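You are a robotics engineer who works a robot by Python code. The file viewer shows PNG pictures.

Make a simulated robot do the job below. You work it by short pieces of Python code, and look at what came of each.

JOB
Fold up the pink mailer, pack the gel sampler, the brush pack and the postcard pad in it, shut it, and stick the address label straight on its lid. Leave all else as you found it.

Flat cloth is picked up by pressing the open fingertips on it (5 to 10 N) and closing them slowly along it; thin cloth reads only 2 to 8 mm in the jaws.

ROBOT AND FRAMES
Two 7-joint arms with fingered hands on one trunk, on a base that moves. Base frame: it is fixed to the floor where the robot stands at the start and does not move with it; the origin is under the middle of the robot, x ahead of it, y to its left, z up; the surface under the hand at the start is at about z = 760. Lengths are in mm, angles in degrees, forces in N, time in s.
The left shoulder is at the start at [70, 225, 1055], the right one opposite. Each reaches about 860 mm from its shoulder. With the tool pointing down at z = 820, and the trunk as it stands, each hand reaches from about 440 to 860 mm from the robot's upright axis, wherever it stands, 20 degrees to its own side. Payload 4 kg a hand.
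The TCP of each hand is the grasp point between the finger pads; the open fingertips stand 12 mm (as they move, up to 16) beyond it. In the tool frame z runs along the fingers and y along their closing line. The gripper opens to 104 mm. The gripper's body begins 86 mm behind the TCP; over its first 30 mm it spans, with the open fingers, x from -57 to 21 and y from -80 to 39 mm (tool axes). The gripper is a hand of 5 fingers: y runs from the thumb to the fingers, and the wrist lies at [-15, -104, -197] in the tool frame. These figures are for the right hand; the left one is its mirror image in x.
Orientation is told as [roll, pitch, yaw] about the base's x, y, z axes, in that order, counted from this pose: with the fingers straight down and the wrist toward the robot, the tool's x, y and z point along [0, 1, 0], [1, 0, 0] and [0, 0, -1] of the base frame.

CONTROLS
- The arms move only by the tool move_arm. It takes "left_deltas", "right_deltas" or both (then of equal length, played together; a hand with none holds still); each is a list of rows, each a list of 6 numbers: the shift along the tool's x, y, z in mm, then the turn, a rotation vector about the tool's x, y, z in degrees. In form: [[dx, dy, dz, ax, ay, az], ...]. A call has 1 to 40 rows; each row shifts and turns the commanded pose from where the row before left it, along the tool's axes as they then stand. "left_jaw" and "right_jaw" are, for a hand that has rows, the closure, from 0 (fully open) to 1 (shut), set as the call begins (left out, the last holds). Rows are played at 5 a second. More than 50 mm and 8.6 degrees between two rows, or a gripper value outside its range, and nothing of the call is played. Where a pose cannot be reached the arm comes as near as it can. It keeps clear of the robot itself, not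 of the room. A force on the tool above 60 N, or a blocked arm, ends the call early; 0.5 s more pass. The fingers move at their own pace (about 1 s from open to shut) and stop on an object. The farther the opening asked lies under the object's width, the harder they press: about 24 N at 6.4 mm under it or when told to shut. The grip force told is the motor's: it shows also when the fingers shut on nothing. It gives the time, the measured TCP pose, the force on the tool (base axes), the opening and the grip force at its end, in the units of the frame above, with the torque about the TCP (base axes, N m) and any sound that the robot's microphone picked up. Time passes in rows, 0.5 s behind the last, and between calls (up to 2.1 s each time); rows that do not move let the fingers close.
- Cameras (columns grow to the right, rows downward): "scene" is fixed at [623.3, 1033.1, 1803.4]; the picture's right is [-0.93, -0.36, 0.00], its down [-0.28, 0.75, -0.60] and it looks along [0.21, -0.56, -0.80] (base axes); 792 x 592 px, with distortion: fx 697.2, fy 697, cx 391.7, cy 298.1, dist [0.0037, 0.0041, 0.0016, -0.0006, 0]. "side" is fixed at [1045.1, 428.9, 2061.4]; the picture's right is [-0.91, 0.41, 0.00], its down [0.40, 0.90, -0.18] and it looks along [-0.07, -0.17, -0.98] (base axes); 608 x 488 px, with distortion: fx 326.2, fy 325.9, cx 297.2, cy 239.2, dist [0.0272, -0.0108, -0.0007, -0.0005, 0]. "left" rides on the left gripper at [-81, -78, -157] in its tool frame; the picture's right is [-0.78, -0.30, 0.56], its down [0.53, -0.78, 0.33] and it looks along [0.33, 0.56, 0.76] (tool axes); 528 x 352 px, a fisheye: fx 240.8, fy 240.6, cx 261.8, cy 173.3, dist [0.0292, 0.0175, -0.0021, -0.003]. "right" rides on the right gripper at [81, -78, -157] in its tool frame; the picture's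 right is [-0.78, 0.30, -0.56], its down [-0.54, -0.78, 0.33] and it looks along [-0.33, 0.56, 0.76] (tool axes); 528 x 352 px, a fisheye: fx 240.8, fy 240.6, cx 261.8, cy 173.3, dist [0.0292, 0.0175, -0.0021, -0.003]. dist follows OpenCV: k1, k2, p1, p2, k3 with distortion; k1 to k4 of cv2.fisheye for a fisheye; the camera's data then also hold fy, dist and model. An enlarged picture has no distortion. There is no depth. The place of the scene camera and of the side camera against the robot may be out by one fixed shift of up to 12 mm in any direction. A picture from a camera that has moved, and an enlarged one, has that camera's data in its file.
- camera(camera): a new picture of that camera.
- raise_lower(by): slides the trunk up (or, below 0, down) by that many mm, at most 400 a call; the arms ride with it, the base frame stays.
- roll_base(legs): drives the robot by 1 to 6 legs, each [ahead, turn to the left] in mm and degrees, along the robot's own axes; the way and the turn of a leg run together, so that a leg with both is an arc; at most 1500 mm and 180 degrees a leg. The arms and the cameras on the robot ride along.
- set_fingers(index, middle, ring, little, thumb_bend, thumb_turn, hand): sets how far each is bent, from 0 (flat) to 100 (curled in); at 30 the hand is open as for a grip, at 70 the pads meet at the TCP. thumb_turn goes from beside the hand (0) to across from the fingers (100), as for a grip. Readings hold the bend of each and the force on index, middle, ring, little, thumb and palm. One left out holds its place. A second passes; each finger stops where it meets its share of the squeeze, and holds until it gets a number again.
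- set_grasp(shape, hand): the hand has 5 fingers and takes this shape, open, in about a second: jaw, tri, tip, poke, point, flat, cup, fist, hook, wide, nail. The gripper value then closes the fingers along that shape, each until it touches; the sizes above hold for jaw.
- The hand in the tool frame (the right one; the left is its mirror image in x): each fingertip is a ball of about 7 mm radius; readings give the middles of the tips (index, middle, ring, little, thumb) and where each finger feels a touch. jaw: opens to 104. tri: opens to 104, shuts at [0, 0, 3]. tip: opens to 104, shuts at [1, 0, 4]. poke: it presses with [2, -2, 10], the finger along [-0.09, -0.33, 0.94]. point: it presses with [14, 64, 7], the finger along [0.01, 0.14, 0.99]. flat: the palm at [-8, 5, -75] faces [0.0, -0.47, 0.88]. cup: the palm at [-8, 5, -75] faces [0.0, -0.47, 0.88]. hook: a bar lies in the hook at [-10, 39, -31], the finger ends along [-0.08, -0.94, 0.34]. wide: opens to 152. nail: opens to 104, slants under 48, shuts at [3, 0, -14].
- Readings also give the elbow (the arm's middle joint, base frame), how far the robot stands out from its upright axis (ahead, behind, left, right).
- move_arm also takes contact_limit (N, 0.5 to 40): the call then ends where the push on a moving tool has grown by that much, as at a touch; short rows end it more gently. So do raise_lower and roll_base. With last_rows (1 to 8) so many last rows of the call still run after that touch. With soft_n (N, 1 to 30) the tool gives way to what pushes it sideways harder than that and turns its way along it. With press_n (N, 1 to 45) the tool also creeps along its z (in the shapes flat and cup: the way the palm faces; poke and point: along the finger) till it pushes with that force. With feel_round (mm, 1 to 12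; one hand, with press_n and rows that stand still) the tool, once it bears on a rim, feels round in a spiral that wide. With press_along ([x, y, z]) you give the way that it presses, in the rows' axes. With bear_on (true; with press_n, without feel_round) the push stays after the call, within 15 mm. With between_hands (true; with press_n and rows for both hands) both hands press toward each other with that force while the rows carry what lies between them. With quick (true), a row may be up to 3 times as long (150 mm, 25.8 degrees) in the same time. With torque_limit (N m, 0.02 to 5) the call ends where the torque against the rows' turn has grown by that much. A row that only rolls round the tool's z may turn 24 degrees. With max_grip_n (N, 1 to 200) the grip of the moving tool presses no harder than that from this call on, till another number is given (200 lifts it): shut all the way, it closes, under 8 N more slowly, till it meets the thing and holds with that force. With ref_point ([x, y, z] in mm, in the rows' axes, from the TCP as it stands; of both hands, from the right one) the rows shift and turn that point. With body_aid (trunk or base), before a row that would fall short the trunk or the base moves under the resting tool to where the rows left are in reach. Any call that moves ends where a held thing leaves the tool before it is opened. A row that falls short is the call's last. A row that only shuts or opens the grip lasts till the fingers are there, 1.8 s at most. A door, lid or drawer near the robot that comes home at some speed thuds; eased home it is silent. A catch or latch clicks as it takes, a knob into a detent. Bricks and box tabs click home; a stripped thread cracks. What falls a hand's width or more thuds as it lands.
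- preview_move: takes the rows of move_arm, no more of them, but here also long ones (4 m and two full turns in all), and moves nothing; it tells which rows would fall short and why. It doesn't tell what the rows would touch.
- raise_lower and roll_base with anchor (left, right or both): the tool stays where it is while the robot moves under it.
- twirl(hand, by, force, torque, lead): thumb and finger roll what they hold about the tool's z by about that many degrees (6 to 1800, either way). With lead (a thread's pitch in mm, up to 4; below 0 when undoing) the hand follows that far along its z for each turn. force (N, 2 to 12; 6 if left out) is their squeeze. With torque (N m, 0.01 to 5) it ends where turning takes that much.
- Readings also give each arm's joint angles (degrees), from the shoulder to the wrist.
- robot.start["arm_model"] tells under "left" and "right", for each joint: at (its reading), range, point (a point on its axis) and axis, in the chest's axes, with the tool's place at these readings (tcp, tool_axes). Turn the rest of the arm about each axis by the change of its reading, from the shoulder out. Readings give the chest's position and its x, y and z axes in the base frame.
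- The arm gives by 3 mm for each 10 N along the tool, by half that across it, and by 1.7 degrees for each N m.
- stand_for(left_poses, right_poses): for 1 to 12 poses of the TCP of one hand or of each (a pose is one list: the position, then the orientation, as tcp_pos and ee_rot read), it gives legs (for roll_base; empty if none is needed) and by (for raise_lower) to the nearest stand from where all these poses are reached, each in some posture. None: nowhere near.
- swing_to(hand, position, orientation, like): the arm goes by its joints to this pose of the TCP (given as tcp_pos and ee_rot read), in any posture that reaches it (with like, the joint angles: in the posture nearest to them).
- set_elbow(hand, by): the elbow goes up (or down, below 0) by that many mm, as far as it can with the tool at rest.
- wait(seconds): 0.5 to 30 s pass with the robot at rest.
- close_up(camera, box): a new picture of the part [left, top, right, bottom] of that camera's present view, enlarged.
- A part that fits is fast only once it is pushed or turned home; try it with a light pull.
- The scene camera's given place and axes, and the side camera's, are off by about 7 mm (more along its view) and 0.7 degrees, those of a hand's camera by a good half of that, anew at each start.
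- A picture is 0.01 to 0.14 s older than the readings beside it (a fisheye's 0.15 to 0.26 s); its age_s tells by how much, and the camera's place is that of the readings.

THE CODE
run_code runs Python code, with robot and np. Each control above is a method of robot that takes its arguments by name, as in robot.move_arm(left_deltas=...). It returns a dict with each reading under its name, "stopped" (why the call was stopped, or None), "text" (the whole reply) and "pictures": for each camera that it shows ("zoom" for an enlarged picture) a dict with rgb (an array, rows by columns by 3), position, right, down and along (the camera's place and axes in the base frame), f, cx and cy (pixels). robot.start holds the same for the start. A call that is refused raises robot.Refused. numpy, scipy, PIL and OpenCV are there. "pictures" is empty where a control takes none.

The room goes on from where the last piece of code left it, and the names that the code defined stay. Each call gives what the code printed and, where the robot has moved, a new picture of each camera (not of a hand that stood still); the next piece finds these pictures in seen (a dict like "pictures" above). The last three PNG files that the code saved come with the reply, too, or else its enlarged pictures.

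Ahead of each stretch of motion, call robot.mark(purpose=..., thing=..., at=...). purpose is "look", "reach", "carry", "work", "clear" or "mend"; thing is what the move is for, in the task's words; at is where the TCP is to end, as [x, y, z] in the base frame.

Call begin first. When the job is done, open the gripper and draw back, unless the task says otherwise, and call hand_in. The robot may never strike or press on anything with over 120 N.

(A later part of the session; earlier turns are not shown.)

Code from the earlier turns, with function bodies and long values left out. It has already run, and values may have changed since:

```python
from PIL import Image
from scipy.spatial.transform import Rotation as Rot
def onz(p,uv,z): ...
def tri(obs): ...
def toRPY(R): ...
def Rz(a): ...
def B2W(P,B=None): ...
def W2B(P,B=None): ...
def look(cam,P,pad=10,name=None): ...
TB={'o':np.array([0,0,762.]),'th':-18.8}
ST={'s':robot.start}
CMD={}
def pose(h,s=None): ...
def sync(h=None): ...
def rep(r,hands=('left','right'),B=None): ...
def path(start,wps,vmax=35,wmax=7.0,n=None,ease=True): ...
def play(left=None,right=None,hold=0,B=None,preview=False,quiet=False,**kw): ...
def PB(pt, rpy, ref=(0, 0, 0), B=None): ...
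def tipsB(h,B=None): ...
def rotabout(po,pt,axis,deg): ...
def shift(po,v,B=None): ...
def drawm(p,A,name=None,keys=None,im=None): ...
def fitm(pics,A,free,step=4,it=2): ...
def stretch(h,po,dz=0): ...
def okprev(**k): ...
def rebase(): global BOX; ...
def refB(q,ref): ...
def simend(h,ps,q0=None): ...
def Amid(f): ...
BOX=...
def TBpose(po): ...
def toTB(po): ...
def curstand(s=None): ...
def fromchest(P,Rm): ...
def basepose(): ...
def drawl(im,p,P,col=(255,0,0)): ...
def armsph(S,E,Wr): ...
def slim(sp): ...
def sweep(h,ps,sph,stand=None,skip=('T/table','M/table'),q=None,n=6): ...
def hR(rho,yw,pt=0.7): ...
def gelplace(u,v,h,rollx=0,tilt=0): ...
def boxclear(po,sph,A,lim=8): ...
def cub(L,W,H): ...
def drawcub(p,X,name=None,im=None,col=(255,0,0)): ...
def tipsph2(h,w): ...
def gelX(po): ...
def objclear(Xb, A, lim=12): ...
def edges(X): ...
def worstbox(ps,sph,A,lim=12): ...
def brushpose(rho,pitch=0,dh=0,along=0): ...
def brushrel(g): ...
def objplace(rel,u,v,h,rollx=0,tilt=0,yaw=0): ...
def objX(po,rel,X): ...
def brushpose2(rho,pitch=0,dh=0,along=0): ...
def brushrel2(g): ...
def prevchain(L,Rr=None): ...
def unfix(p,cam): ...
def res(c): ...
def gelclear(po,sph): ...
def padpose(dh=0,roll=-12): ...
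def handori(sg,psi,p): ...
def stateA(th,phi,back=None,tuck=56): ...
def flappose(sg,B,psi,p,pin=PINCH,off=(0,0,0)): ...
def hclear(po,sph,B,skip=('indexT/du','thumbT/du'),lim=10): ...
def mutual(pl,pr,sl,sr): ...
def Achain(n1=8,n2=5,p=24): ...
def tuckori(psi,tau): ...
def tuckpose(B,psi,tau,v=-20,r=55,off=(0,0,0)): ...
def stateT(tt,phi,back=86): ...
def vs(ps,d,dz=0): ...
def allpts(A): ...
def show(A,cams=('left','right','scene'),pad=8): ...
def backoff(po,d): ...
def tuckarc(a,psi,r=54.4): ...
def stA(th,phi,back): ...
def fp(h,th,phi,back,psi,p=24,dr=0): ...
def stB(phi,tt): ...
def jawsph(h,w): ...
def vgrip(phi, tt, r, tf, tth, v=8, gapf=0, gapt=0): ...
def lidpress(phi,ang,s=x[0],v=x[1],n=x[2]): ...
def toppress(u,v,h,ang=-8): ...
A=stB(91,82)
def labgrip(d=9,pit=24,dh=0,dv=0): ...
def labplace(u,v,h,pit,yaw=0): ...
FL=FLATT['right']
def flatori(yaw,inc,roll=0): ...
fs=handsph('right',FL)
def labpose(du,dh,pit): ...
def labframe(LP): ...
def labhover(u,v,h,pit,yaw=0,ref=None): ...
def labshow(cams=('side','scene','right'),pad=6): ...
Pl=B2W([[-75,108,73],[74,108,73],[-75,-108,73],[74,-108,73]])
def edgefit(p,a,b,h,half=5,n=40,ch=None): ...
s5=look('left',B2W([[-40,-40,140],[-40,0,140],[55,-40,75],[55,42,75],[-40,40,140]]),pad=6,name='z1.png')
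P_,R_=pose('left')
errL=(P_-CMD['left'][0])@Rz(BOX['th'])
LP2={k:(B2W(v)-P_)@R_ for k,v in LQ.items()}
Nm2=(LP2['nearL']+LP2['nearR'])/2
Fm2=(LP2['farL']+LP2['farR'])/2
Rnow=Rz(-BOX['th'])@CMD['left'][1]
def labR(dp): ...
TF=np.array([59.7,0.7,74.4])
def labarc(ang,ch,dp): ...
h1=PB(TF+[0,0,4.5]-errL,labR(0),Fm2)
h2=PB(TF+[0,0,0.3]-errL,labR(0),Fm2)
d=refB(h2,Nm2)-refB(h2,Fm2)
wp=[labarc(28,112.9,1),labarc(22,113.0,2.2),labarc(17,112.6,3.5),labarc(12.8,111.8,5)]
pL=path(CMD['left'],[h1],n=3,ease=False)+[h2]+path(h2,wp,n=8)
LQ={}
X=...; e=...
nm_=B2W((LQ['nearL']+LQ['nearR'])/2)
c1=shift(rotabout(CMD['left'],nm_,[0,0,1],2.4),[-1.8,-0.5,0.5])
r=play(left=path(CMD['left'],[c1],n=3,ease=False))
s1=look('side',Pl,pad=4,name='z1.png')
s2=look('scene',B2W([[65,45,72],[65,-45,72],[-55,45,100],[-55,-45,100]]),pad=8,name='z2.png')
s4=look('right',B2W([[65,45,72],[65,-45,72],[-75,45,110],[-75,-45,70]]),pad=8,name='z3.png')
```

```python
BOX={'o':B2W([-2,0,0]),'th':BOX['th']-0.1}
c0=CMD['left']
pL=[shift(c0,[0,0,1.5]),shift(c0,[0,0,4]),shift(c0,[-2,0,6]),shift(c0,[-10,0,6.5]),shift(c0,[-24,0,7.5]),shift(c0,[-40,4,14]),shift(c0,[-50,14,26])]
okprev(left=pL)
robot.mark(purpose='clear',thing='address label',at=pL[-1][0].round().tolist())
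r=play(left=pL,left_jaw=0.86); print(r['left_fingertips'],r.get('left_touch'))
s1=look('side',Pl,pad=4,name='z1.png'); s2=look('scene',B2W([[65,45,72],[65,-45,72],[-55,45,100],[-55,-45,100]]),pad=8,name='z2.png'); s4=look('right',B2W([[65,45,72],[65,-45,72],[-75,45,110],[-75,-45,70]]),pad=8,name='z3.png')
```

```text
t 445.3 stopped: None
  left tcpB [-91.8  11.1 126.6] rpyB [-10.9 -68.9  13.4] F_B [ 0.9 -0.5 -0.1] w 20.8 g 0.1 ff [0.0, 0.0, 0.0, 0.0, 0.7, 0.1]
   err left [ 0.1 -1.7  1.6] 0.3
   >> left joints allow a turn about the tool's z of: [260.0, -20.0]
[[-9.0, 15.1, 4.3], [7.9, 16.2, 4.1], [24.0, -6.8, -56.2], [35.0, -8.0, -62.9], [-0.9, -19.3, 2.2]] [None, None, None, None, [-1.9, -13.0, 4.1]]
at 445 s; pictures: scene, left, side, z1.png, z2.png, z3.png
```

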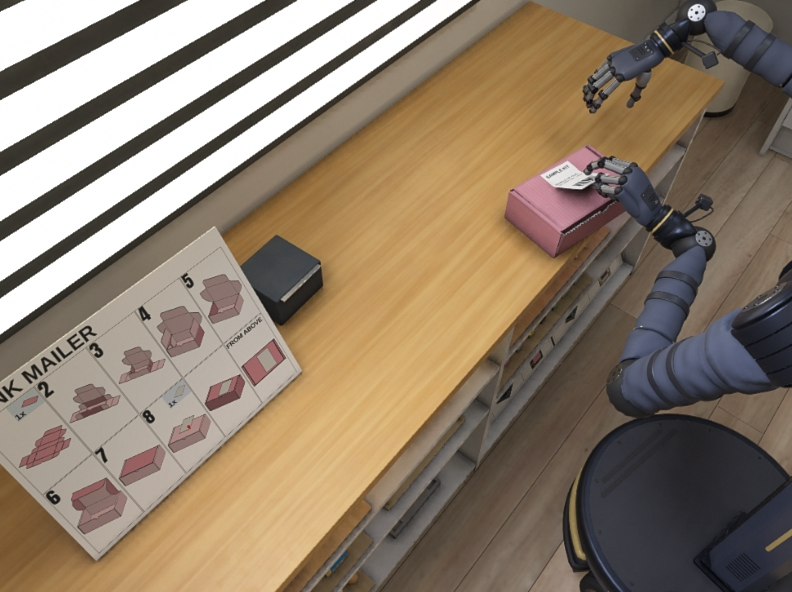

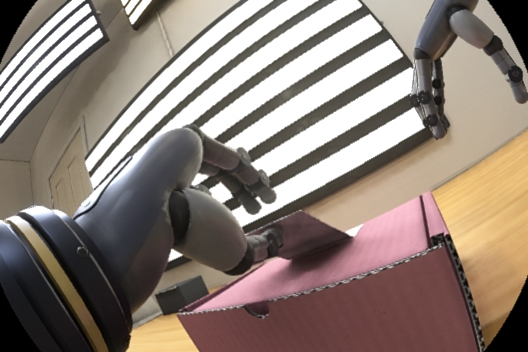

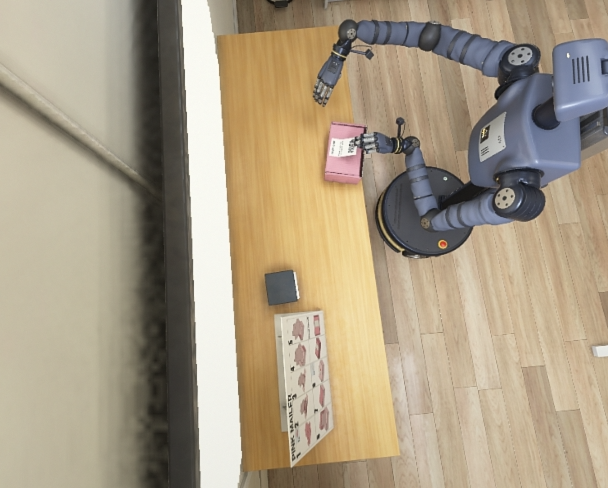

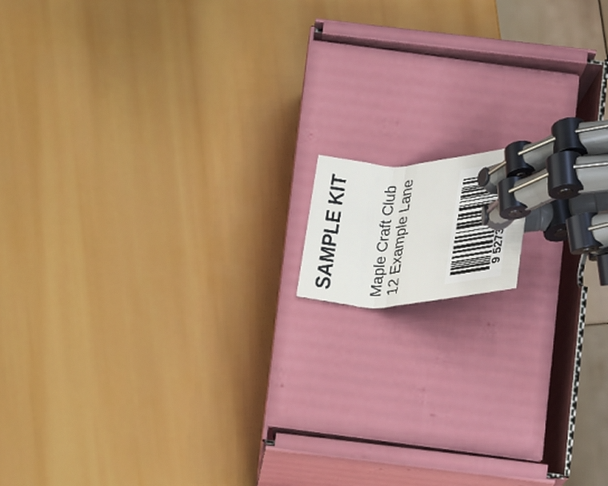

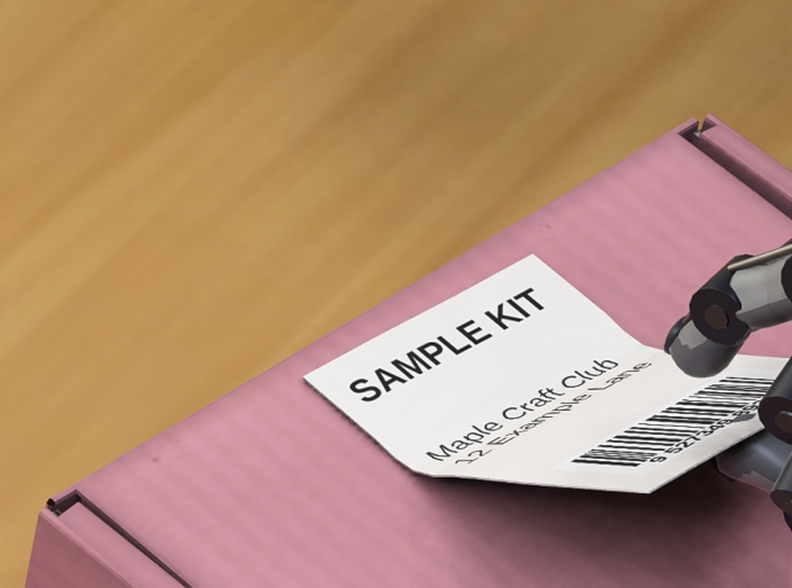

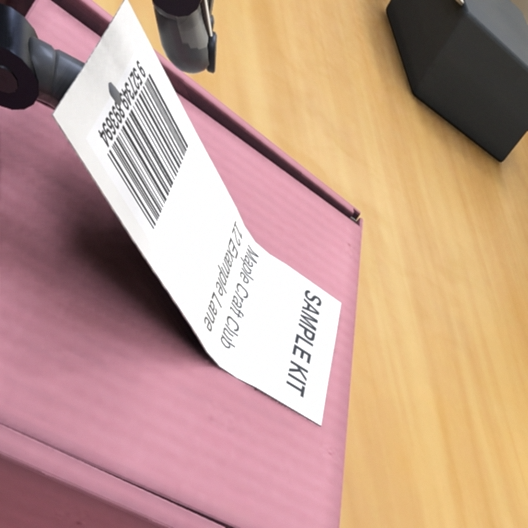

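```python
B0=dict(A); B0.update(du=-58,dv=3,yaw=-11)
pics=[look(c,allpts(B0),pad=14) for c in('scene','side','right')]
B3=fitm(pics,B0,['du','dv','yaw'],it=3); A=dict(B3); rebase()
print('corners TB',W2B(B2W([[-69,112,0],[-69,-112,0],[69,112,0],[69,-112,0]]),TB).round(), 'table edge 541')
Pl=B2W([[-80,115,73],[74,115,73],[-80,-115,73],[74,-115,73]])
s1=look('side',Pl,pad=4); drawm(s1,A,'z1.png',keys=('front','lid','spL','spR')); s2=look('scene',B2W([[65,45,72],[65,-45,72],[-55,45,120],[-55,-45,120]]),pad=8,name='z2.png'); s4=look('right',B2W([[65,45,72],[65,-45,72],[-65,45,135],[-65,-45,70]]),pad=8,name='z3.png')
print(tipsB('left'),W2B(pose('left')[0]),toRPY(Rz(-BOX['th'])@pose('left')[1]))
```

```text
{'pitch': 0.0, 'dh': 0.0, 'du': -60.8, 'front': 84.0, 'dv': 5.5, 'yaw': -9.4, 'back': 89.0, 'lid': 92.0, 'outL': 90.0, 'outR': 90.0, 'duR': 90.0, 'feR': 89.0, 'beR': 89.0, 'spR': 90.0, 'inR': 88.0, 'beL': 90.0, 'feL': 90.0, 'roll': 0.0, 'spL': 90.0, 'inL': 89.0, 'tuck': 82.0, 'duL': 90.0}
BOX TB [606.9 166.9   0. ] -12.98
corners TB [[565. 292.   0.]
 [514.  73.   0.]
 [699. 261.   0.]
 [649.  42.   0.]] table edge 541
[[-20.6  -5.4 139.8]
 [-24.1  11.2 139.7]
 [-90.6  12.8 138.5]
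 [-99.6  22.1 139. ]
 [-35.8  -2.7 107.9]] [-31.6   0.5 126.6] [-10.9 -68.9  22.8]
at 445 s; pictures: z1.png, z2.png, z3.png
```

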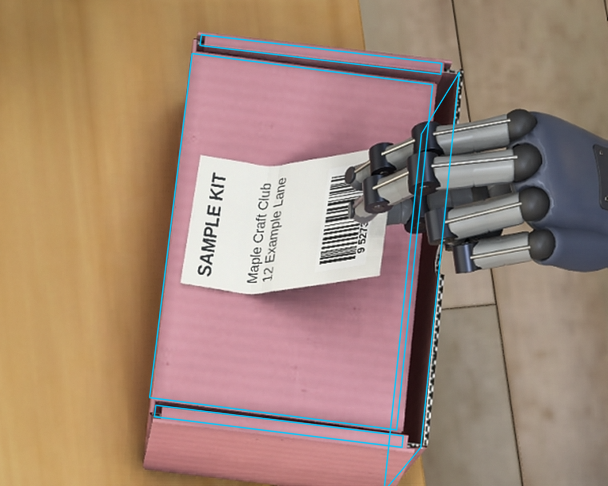

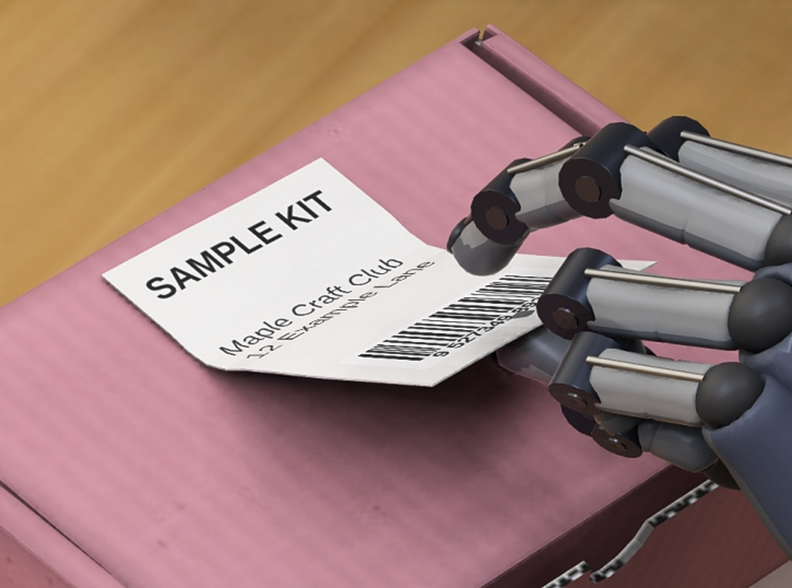

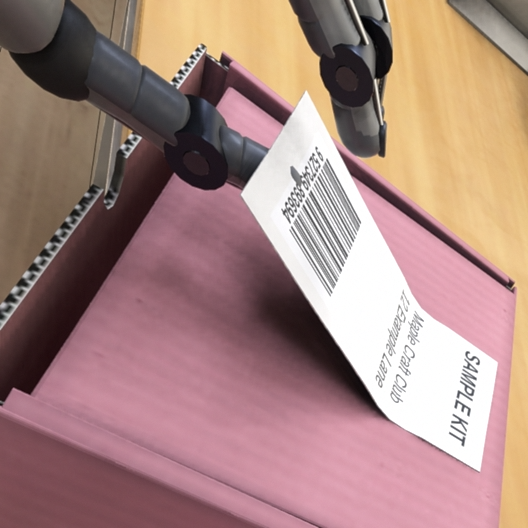

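```python
LQ={}
for nm_,obs in(('farR',[(s1,(200,155)),(s2,(322,157)),(s4,(479,472))]),('farL',[(s1,(181,283)),(s2,(103,273)),(s4,(497,361))]),('nearL',[(s1,(380,276)),(s2,(434,386)),(s4,(305,91))]),('nearR',[(s2,(656,261)),(s4,(241,195))]),('kR',[(s1,(273,166)),(s4,(390,421))]),('kL',[(s1,(252,294)),(s2,(215,369))])):
    X,e=tri(obs); LQ[nm_]=W2B(X); print(nm_,W2B(X),e)
tl=np.array(ST['s']['left_touch'][4]); print('glue',refB(pose('left'),tl))
def labelpts():
    return np.array([LQ['kR']*(1-a)*(1-b)+LQ['kL']*a*(1-b)+LQ['nearR']*(1-a)*b+LQ['nearL']*a*b for a in np.linspace(0,1,12) for b in np.linspace(0.15,1,12)])
for yaw,inc,rl in((90,14,0),(80,14,0),(80,14,4),(75,16,4)):
    pin=PB((48,8,82),flatori(yaw,inc,rl),FL[1]); X=W2B(pin[0]+fs[0]@pin[1].T); d=(np.linalg.norm(X[:,None]-labelpts()[None],axis=2).min(1)-fs[1]); i=d.argmin()
    print(yaw,inc,rl,round(stretch('right',pin)),mutual(CMD['left'],pin,jawsph('left',21),fs),fs[2][i],round(d[i],1),W2B(pin[0]+FL@pin[1].T).round().tolist(),simend('right',path(CMD['right'],[shift(pin,[0,-10,40]),pin])))
print(W2B(CMD['right'][0]+FL@CMD['right'][1].T).round())
```

```text
farR [ 60.1 -40.4  75.6] [0.7, 0.3, 0.4]
farL [62.2 35.5 76.9] [0.9, 0.5, 0.5]
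nearL [-38.7  37.4 117.9] [0.8, 0.6, 0.5]
nearR [-40.1 -38.4 116.3] [0.4, 0.4]
kR [ 21.2 -39.7  74.7] [2.0, 2.0]
kL [22.6 36.6 76. ] [0.1, 0.1]
glue [-31.7  -2.4 113.2]
90 14 0 569 (43, np.str_('thumbT'), 'thumbT') thumbT 2.6 [[27.0, -5.0, 82.0], [48.0, 8.0, 82.0], [72.0, -2.0, 85.0], [93.0, -27.0, 91.0], [-3.0, -48.0, 98.0]] (True, 38, [55, 29, -50, 62, 101, -75, -73])
80 14 0 527 (31, np.str_('thumbT'), 'thumbT') thumbT -6.2 [[25.0, -1.0, 82.0], [48.0, 8.0, 82.0], [70.0, -6.0, 85.0], [86.0, -35.0, 91.0], [-12.0, -38.0, 98.0]] (True, 44, [49, 35, -49, 77, 97, -64, -59])
80 14 4 536 (31, np.str_('thumbT'), 'thumbT') thumbT -3.2 [[25.0, -1.0, 83.0], [48.0, 8.0, 82.0], [70.0, -6.0, 83.0], [87.0, -35.0, 88.0], [-10.0, -38.0, 101.0]] (True, 44, [50, 34, -50, 74, 99, -67, -58])
75 16 4 514 (24, np.str_('thumbT'), 'thumbT') thumbT -4.0 [[25.0, 1.0, 84.0], [48.0, 8.0, 82.0], [68.0, -7.0, 84.0], [83.0, -38.0, 89.0], [-14.0, -32.0, 103.0]] (True, 44, [50, 36, -51, 81, 95, -63, -49])
[[ 115. -113.  152.]
 [ 139. -108.  153.]
 [ 158. -124.  159.]
 [ 169. -154.  169.]
 [  72. -143.  168.]]
at 445 s; pictures: none, as the robot has not moved
```

```python
pin=PB((48,-2,82.5),flatori(90,14,0),FL[1])
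robot.mark(purpose='mend',thing='address label',at=pin[0].round().tolist())
r=rep(robot.set_grasp(shape='flat',hand='right'),('right',)); print(r['right_fingertips'])
sync('right')
pR=path(CMD['right'],[shift(pin,[6,-22,42]),shift(pin,[0,0,8])],vmax=25,wmax=6)
dm=99
for po in pR:
    X=W2B(po[0]+fs[0]@po[1].T); dm=min(dm,(np.linalg.norm(X[:,None]-labelpts()[None],axis=2).min(1)-fs[1]).min())
print(len(pR),dm,min(mutual(CMD['left'],p,jawsph('left',21),fs)[0] for p in pR),worstbox(pR,fs,A,lim=10)); okprev(right=pR)
r=play(right=pR); print(tipsB('right'))
look('scene',B2W([[75,45,72],[75,-75,72],[-55,45,120],[-55,-75,120]]),pad=8,name='z2.png'); look('side',Pl,pad=4,name='z1.png')
```

```text
t 446.2 stopped: None
  right tcpB [  98.7 -201.6  115.7] rpyB [-4.8 -9.3 72.2] F_B [-0.1 -0.1  0.4] w 96.0 g 0.0 ff [0.0, 0.0, 0.0, 0.0, 0.1, 0.0]
[[10.2, 92.2, -19.6], [-10.0, 104.8, -18.7], [-33.2, 94.8, -21.4], [-52.8, 71.8, -31.5], [46.8, 52.5, -46.2]]
8 10.383047288025328 51 [('indexT/lid', 10), ('middleT/lid', 10)]
t 448.3 stopped: None
  right tcpB [  37.1 -101.8   46.7] rpyB [ -0.2 -14.   90.1] F_B [-0.6  0.1 -0.1] w 96.0 g 0.0 ff [0.0, 0.0, 0.1, 0.0, 0.1, 0.0]
   err right [-0.8 -0.9  0. ] 0.2
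   >> right joints allow a turn about the tool's z of: [250.0, -60.0]
[[ 25.  -14.8  94.5]
 [ 47.7  -3.6  92.5]
 [ 69.8 -13.3  92.5]
 [ 91.2 -39.4  97. ]
 [ -3.8 -57.7 106. ]]
at 448 s; pictures: scene, right, left, side, z2.png, z1.png
```

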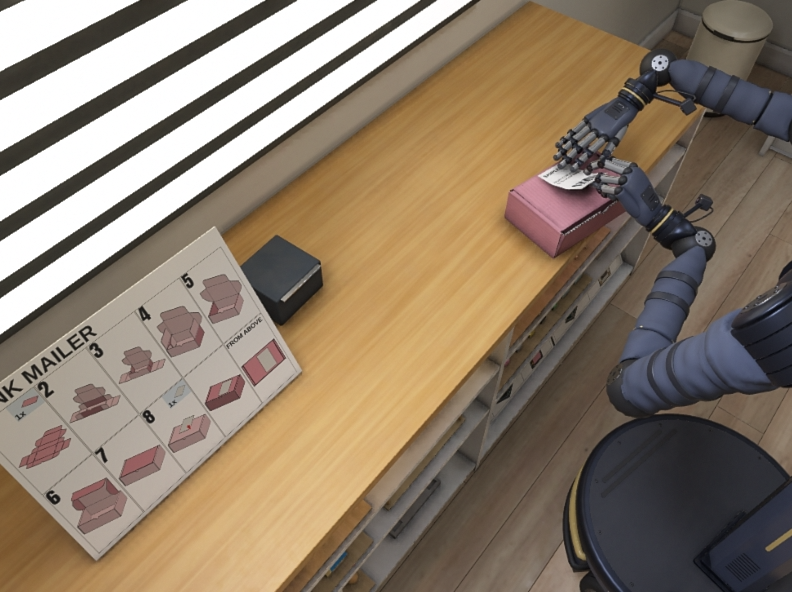

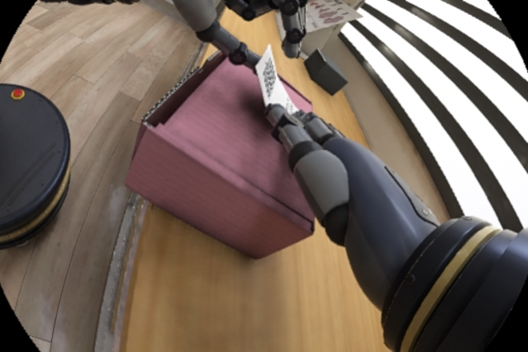

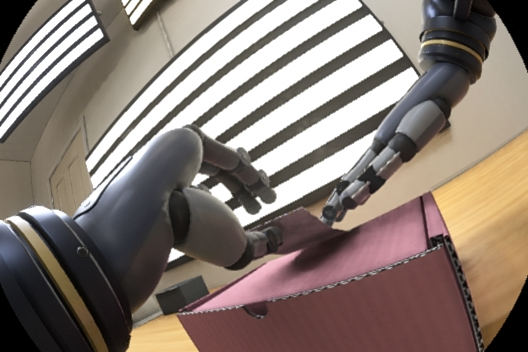

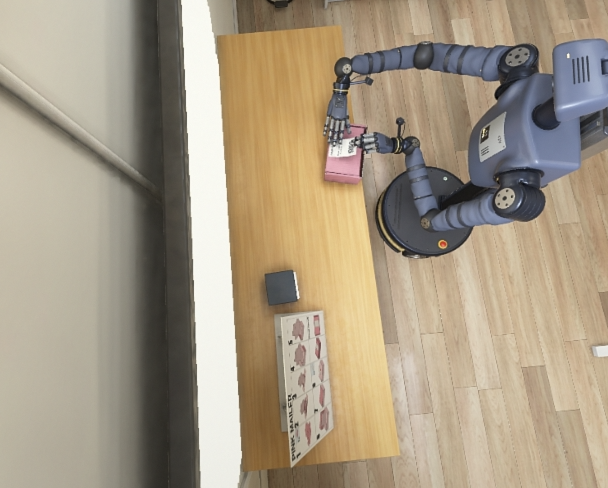

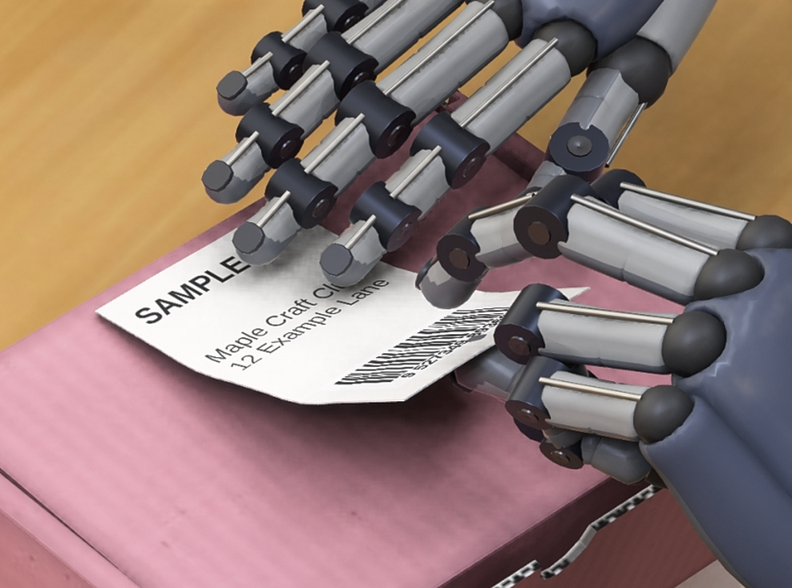

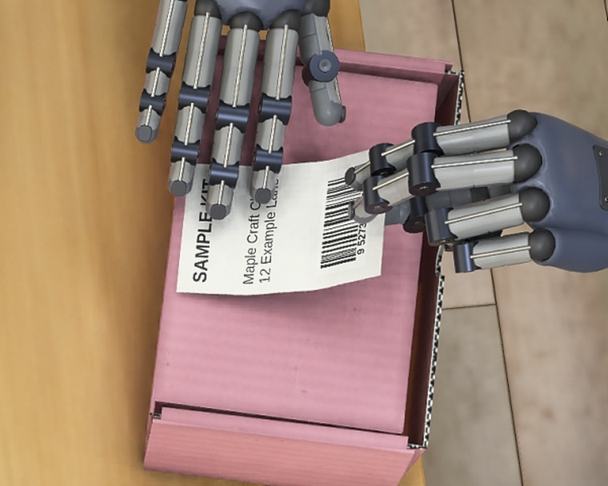

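```python
print(ST['s']['left_finger forces'],ST['s'].get('left_touch'),ST['s']['left_fingertips'],ST['s']['left_contact_force'])
s1b=look('side',Pl,pad=4); im=drawm(s1b,A,keys=('front','lid','spL','spR')); Image.fromarray(np.hstack([drawm(s1,A,keys=('front','lid','spL','spR')),im])).save('z1.png')
s2b=look('scene',B2W([[65,45,72],[65,-45,72],[-55,45,120],[-55,-45,120]]),pad=8); Image.fromarray(np.hstack([s2['rgb'][:,:640],s2b['rgb'][:,:640]]).astype('uint8')).save('z2.png')
s3b=look('left',B2W([[65,45,72],[65,-45,72],[-45,20,120],[-45,-45,120]]),pad=6,name='z3.png')
```

```text
[0.0, 0.0, 0.1, 0.1, 0.9, 0.0] [None, None, None, None, [-1.8, -12.3, 4.9]] [[-9.0, 15.1, 4.3], [7.9, 16.2, 4.1], [25.3, -6.3, -54.7], [36.4, -8.0, -61.7], [-0.6, -18.1, 2.5]] [-0.7, -0.6, -0.8]
at 448 s; pictures: z1.png, z2.png, z3.png
```

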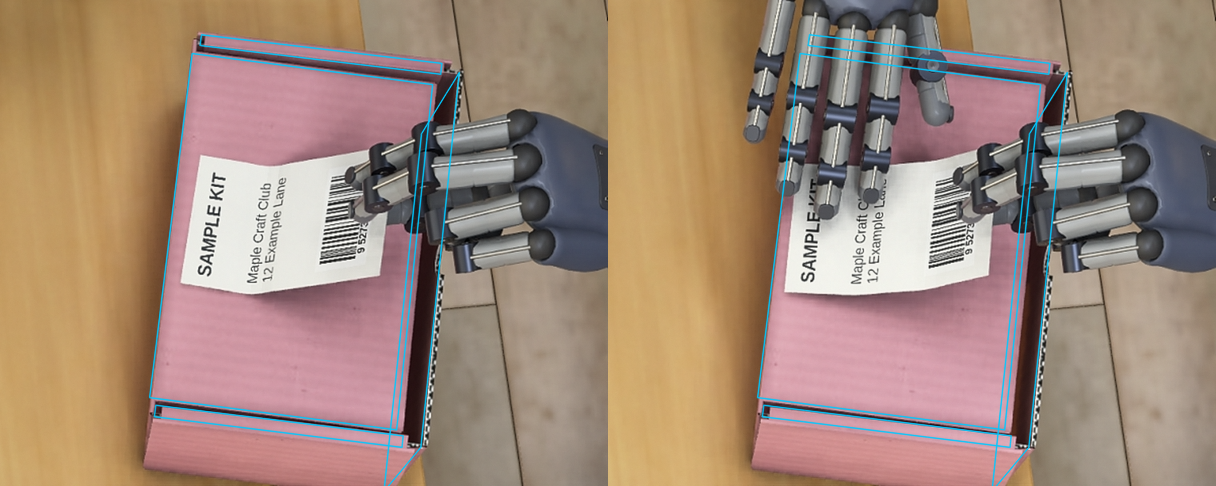

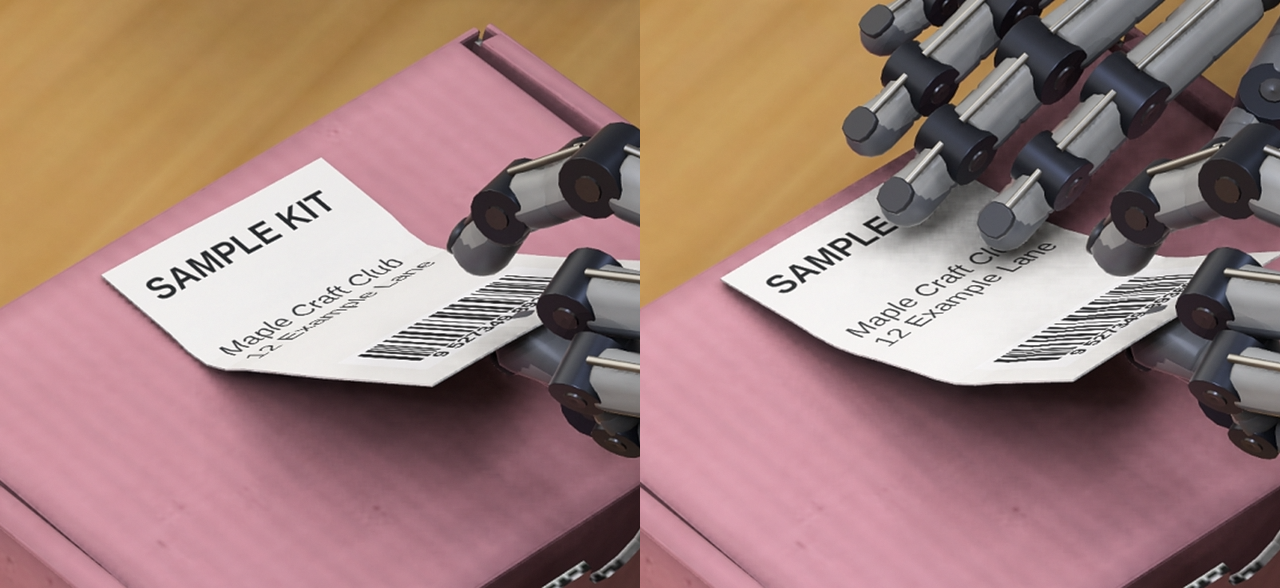

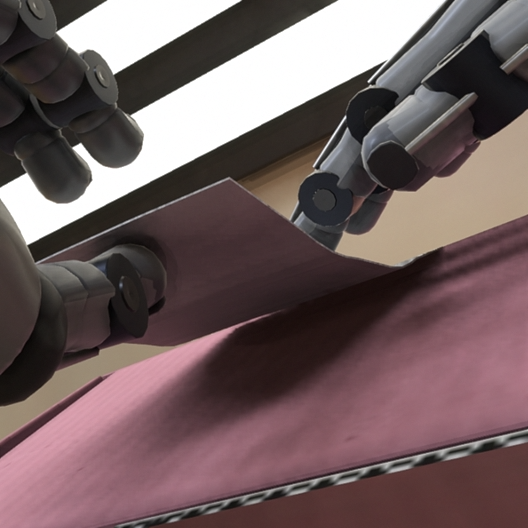

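```python
t1=look('side',B2W([[75,60,75],[75,-50,75],[-50,60,120],[-50,-50,120]]),pad=2,name='z1.png')
t2=look('scene',B2W([[70,50,72],[70,-45,72],[-50,50,120],[-45,-45,120]]),pad=6,name='z2.png')
t3=look('left',B2W([[70,50,72],[70,-45,72],[-45,20,120],[-45,-45,120]]),pad=8,name='z3.png')
print('lid front',edgefit(s1b,(412,290),(402,425),72,half=4),edgefit(s1b,(434,88),(430,122),72,half=4,n=15),'back',edgefit(s1b,(171,230),(148,400),74,half=5,ch=[0,-1,1]))
```

```text
lid front (array([-65.9,  60. ]), np.float64(0.4), 38) (array([-65.4, -87.2]), np.float64(-0.07), 13) back (array([70.1, 54.1]), np.float64(0.14), 40)
at 448 s; pictures: z1.png, z2.png, z3.png
```

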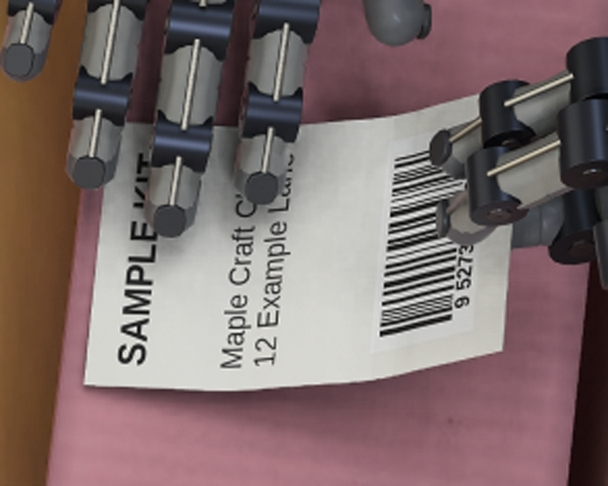

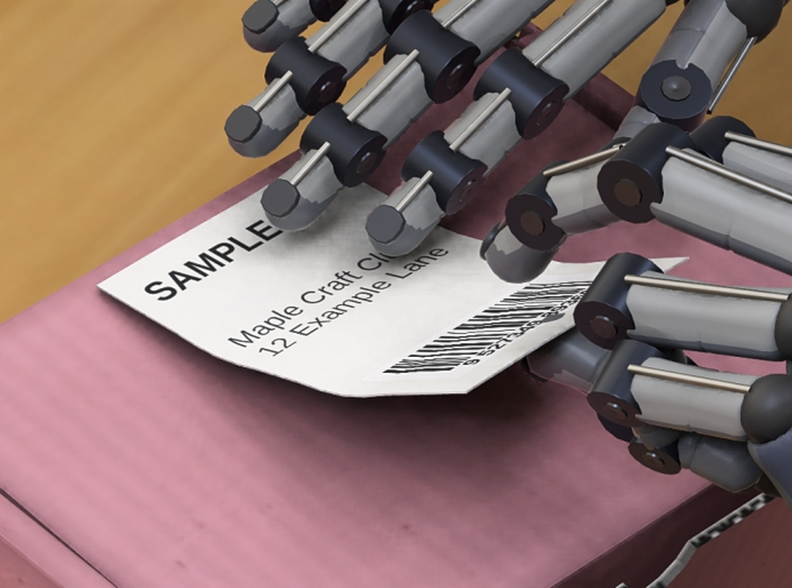

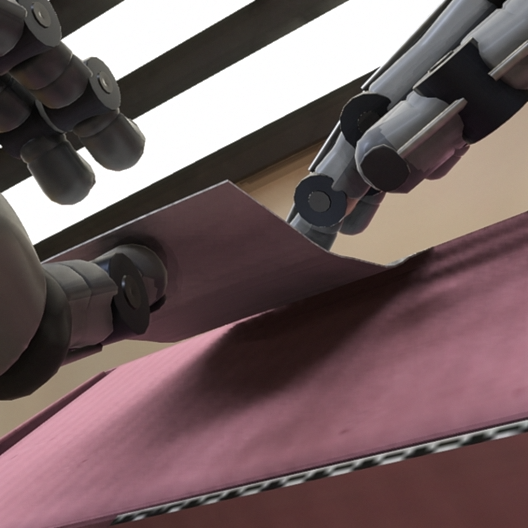

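```python
LQ={}
for nm_,obs in(('farL',[(t1,(84,384)),(t2,(97,286))]),('nearL',[(t1,(503,350)),(t2,(467,393))]),('nearR',[(t2,(690,257)),(t3,(228,181))]),('k1L',[(t1,(367,380)),(t2,(342,396))]),('k2L',[(t1,(215,390)),(t2,(213,354))])):
    X,e=tri(obs); LQ[nm_]=W2B(X); print(nm_,W2B(X),e)
print('far',edgefit(t1,(84,384),(99,200),LQ['farL'][2],half=5))
print('near dir',np.degrees(np.arctan2(-(LQ['nearL']-LQ['nearR'])[0],(LQ['nearL']-LQ['nearR'])[1])),'left side dir',np.degrees(np.arctan2(*(LQ['farL']-LQ['nearL'])[[1,0]])))
print('farR on 75.5',W2B(onz(t3,[(434,249)],835.5)))
```

```text
farL [63.5 42.  78.4] [0.4, 0.4]
nearL [-39.3  39.3 122. ] [0.3, 0.3]
nearR [-37.6 -36.4 119.4] [0.3, 0.3]
k1L [-8.5 40.  97.3] [0.1, 0.1]
k2L [29.  40.  81.4] [0.3, 0.3]
far (array([63.9, 15.7]), np.float64(1.05), 40)
near dir 1.2732664538238403 left side dir 1.5283676463497662
farR on 75.5 [[ 69.4 -31.3  75.5]]
at 448 s; pictures: none, as the robot has not moved
```

```python
G0=refB(pose('left'),np.array([-1.8,-12.3,4.9])); print(G0)
c0=CMD['left']
wp=[shift(c0,np.array(g)-G0) for g in([-33.6,-1.0,109],[-35.7,0.2,103],[-37.7,0.5,97],[-39.3,0.5,92.5])]
print(hclear(wp[-1],tipsph2('left',21),A,skip=(),lim=8),mutual(wp[-1],CMD['right'],jawsph('left',21),fs))
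robot.mark(purpose='mend',thing='address label',at=wp[-1][0].round().tolist())
r=play(left=path(c0,wp,n=6),contact_limit=4); print(r.get('left_touch'),refB(pose('left'),np.array([-1.8,-12.3,4.9])))
t1=look('side',B2W([[75,60,75],[75,-50,75],[-70,60,100],[-70,-50,100]]),pad=2,name='z1.png')
t2=look('scene',B2W([[70,50,72],[70,-45,72],[-55,50,100],[-50,-45,100]]),pad=6,name='z2.png')
s1b=look('side',Pl,pad=4); drawm(s1b,A,'z3.png',keys=('front','lid','spL','spR'))
print('lid front',edgefit(s1b,(412,310),(402,425),72,half=6),'back',edgefit(s1b,(171,230),(148,400),74,half=6,ch=[0,-1,1]))
```

```text
[-30.8  -1.8 113.5]
{'thumbM/front': 3, 'thumbD/lid': 4, 'thumbM/lid': 4, 'thumbD/tuck': 4, 'thumbM/tuck': 4} (52, np.str_('indexT'), 'indexM')
t 449.8 stopped: None
  left tcpB [-40.7   3.2 103.9] rpyB [-10.9 -68.9  23.1] F_B [ 0.1 -0.4  0.8] w 15.1 g 0.1 ff [0.1, 0.1, 0.1, 0.0, 0.7, 0.1]
   err left [-0.3 -1.2 -0.1] 0.5
   >> left joints allow a turn about the tool's z of: [260.0, -20.0]
[None, None, None, None, [-1.5, -11.1, 5.3]] [-39.8   0.6  90.8]
lid front (array([-65.9,  65.8]), np.float64(0.34), 40) back (array([70.1, 54.2]), np.float64(0.18), 37)
at 450 s; pictures: scene, left, side, z1.png, z2.png, z3.png
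```

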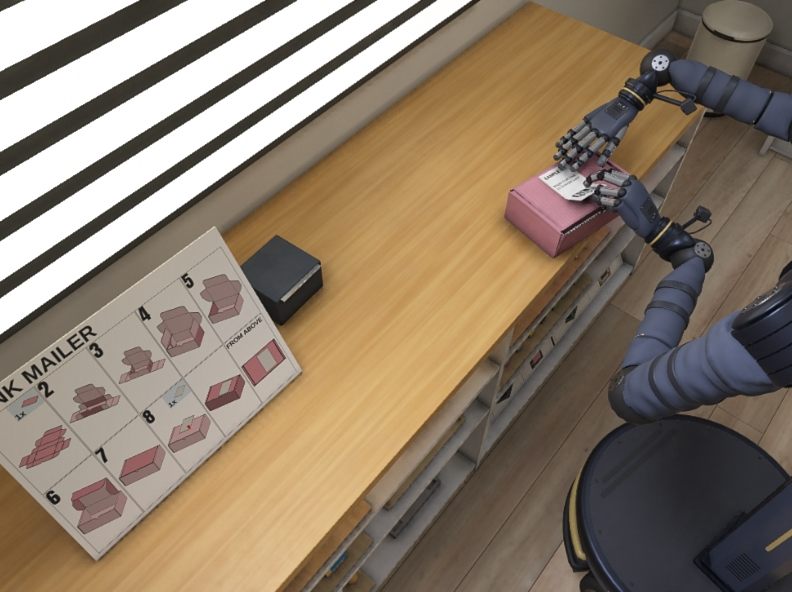

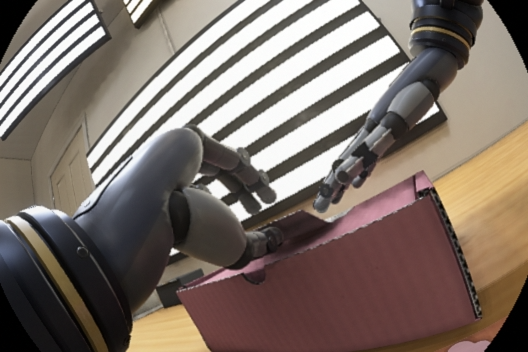

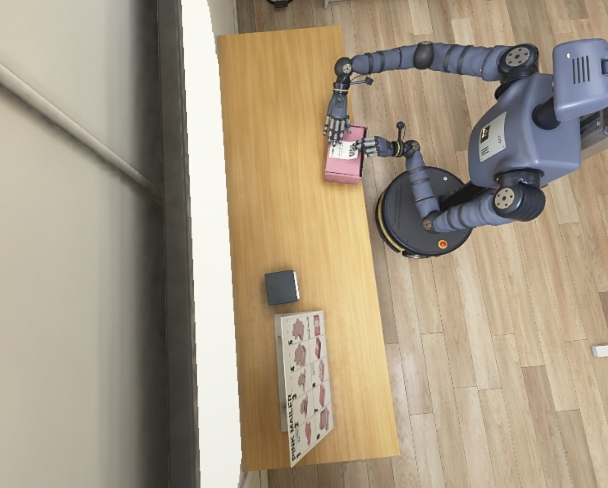

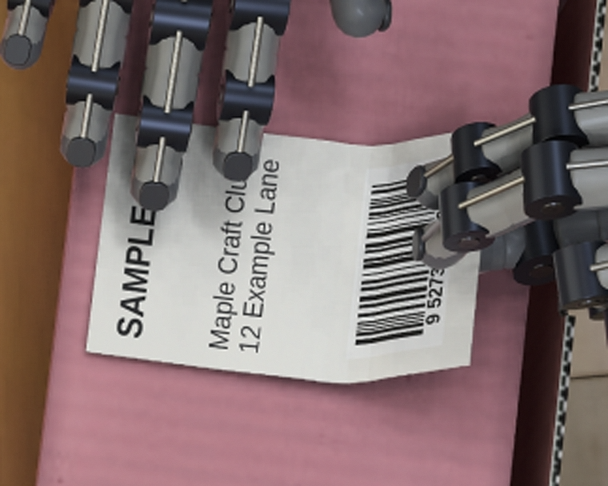

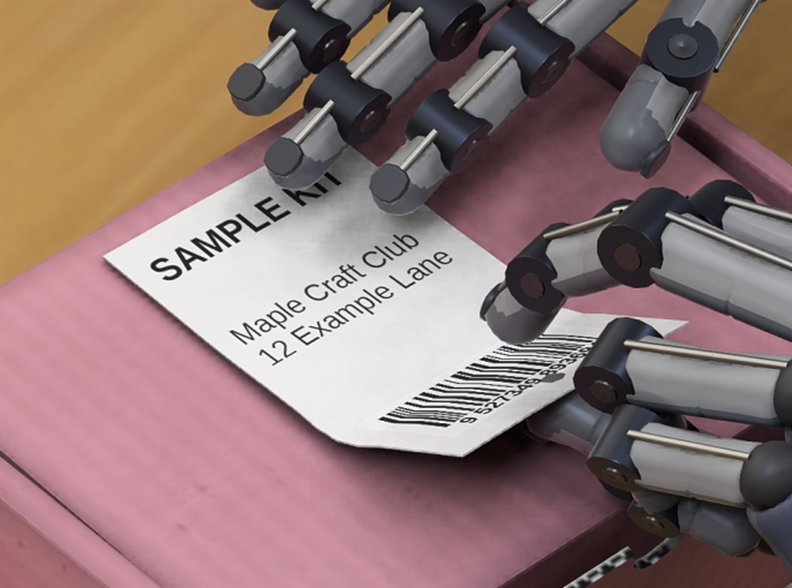

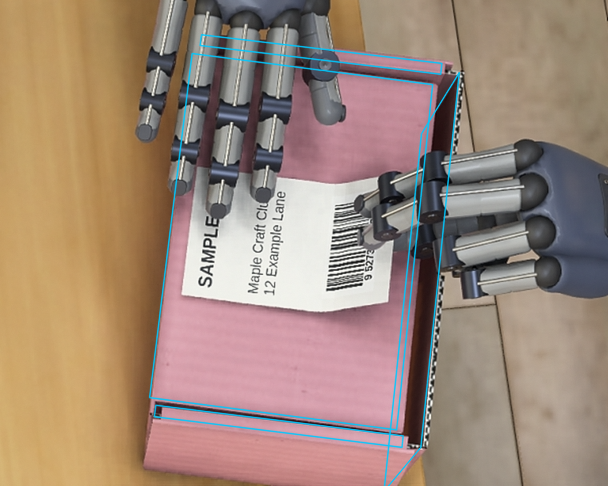

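```python
e1=edgefit(t1,(86,351),(115,115),75.5,half=4); e2=edgefit(t1,(88,351),(330,382),75.2,half=4); print('far',e1,'left side',e2)
for nm_,obs in(('farL',[(t1,(86,351)),(t2,(103,259))]),('k1L',[(t1,(345,383)),(t2,(337,443))]),('nearL',[(t1,(470,365)),(t2,(463,456))])):
    X,e=tri(obs); print(nm_,W2B(X),e)
if abs(e1[1]-0.2)<2.2:
    robot.mark(purpose='work',thing='address label',at=pin[0].round().tolist())
    c0=CMD['right']; dn=list(np.round(c0[1].T@np.array([0,0,-1.]),3))
    r=play(right=path(c0,[shift(c0,[-1,3,-9.5])],n=3,ease=False)+[shift(c0,[-1,3,-9.5])]*4,press_n=10,bear_on=True,press_along=dn)
    print(tipsB('right'),r.get('right_touch'))
    look('scene',B2W([[70,50,72],[70,-45,72],[-55,50,100],[-50,-45,100]]),pad=6,name='z2.png')
```

```text
far (array([60.3,  4.6]), np.float64(0.05), 40) left side (array([24.3, 41.9]), np.float64(-0.19), 39)
farL [60.5 43.  77.5] [0.4, 0.4]
k1L [-15.1  43.   77.6] [0.3, 0.3]
nearL [-47.5  43.2  99.6] [0.3, 0.3]
t 451.7 stopped: None
  right tcpB [ 36.8 -99.   30.5] rpyB [ -0.6 -15.8  90.1] F_B [ 0.9 -0.6 10.2] w 0.3 g 0.0 ff [2.0, 5.2, 2.2, 0.1, 0.0, 0.0]
   left_mean force [0.16, 0.04, -0.12]
   right_mean force [-0.96, -2.0, 7.38]
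   err right [-0.1 -1.2 -6.7] 1.9
   >> right joints allow a turn about the tool's z of: [240.0, -50.0]
[[ 24.4 -13.2  81.8]
 [ 47.3  -1.1  81.9]
 [ 69.  -11.6  81.6]
 [ 90.7 -38.4  83.1]
 [ -4.5 -56.7  90.9]] [[12.7, 94.9, -20.5], [-10.9, 107.7, -17.1], [-30.8, 97.3, -19.2], None, None]
at 452 s; pictures: scene, right, side, z2.png
```

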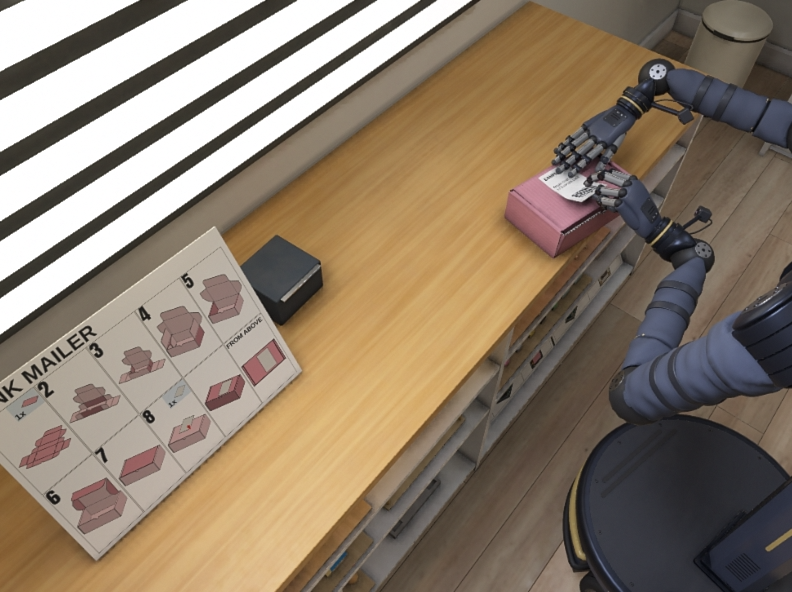

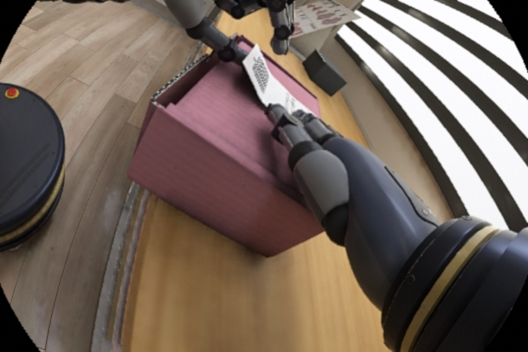

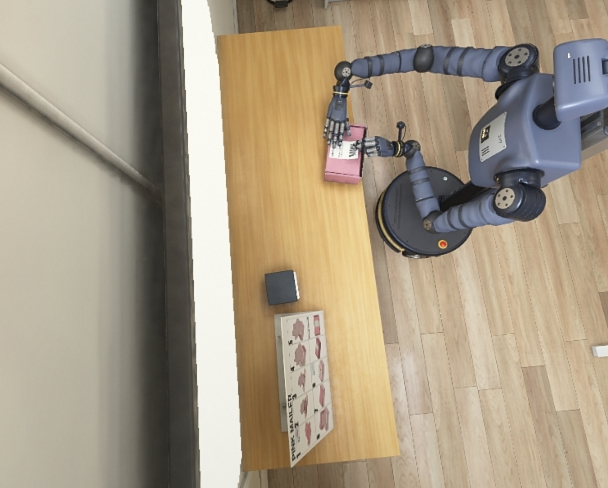

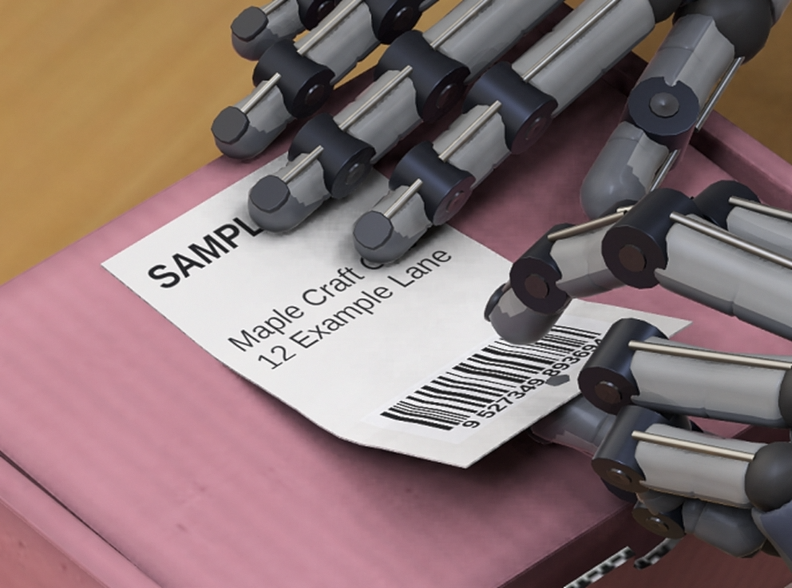

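```python
c0=CMD['left']
pL=[shift(c0,[-d,0,0.5]) for d in (2,5,8,12,17,23)]
robot.mark(purpose='clear',thing='address label',at=pL[-1][0].round().tolist())
r=play(left=pL,contact_limit=6); rep(r,('right',)); print(r.get('left_touch'),r['left_fingertips'][4])
t1=look('side',Pl,pad=4); drawm(t1,A,'z1.png',keys=('front','lid','spL','spR'))
t2=look('scene',B2W([[70,50,72],[70,-45,72],[-75,50,100],[-70,-45,100]]),pad=6,name='z2.png'); look('right',B2W([[10,45,75],[10,-45,72],[-75,45,110],[-75,-45,70]]),pad=8,name='z3.png')
```

```text
t 453.2 stopped: stopped in row 5 (left hand): the force on the tool changed by as much as was asked; the commanded pose now lies on the row's line, as far along as the tool got
  left tcpB [-47.3   4.1 104.2] rpyB [-11.1 -69.1  23.1] F_B [-0.2 -0.8  0.2] w 17.5 g 0.0 ff [0.0, 0.0, 0.0, 0.0, 0.7, 0.0]
   err left [16.  -0.3 -0.3] 0.5
   >> left joints allow a turn about the tool's z of: [260.0, -20.0]
   >> stopped in row 5 (left hand): the force on the tool changed by as much as was asked; the commanded pose now lies on the row's line, as far along as the tool got
t 453.2 stopped: stopped in row 5 (left hand): the force on the tool changed by as much as was asked; the commanded pose now lies on the row's line, as far along as the tool got
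  right tcpB [ 35.6 -97.1  30.4] rpyB [ -0.9 -16.2  90.7] F_B [-2.3  0.7 10.9] w 0.3 g 0.0 ff [2.4, 6.1, 1.9, 0.0, 0.0, 0.0]
[None, None, None, None, [-2.5, -9.7, 4.7]] [-1.4, -17.2, 3.1]
at 453 s; pictures: scene, left, side, z1.png, z2.png, z3.png
```

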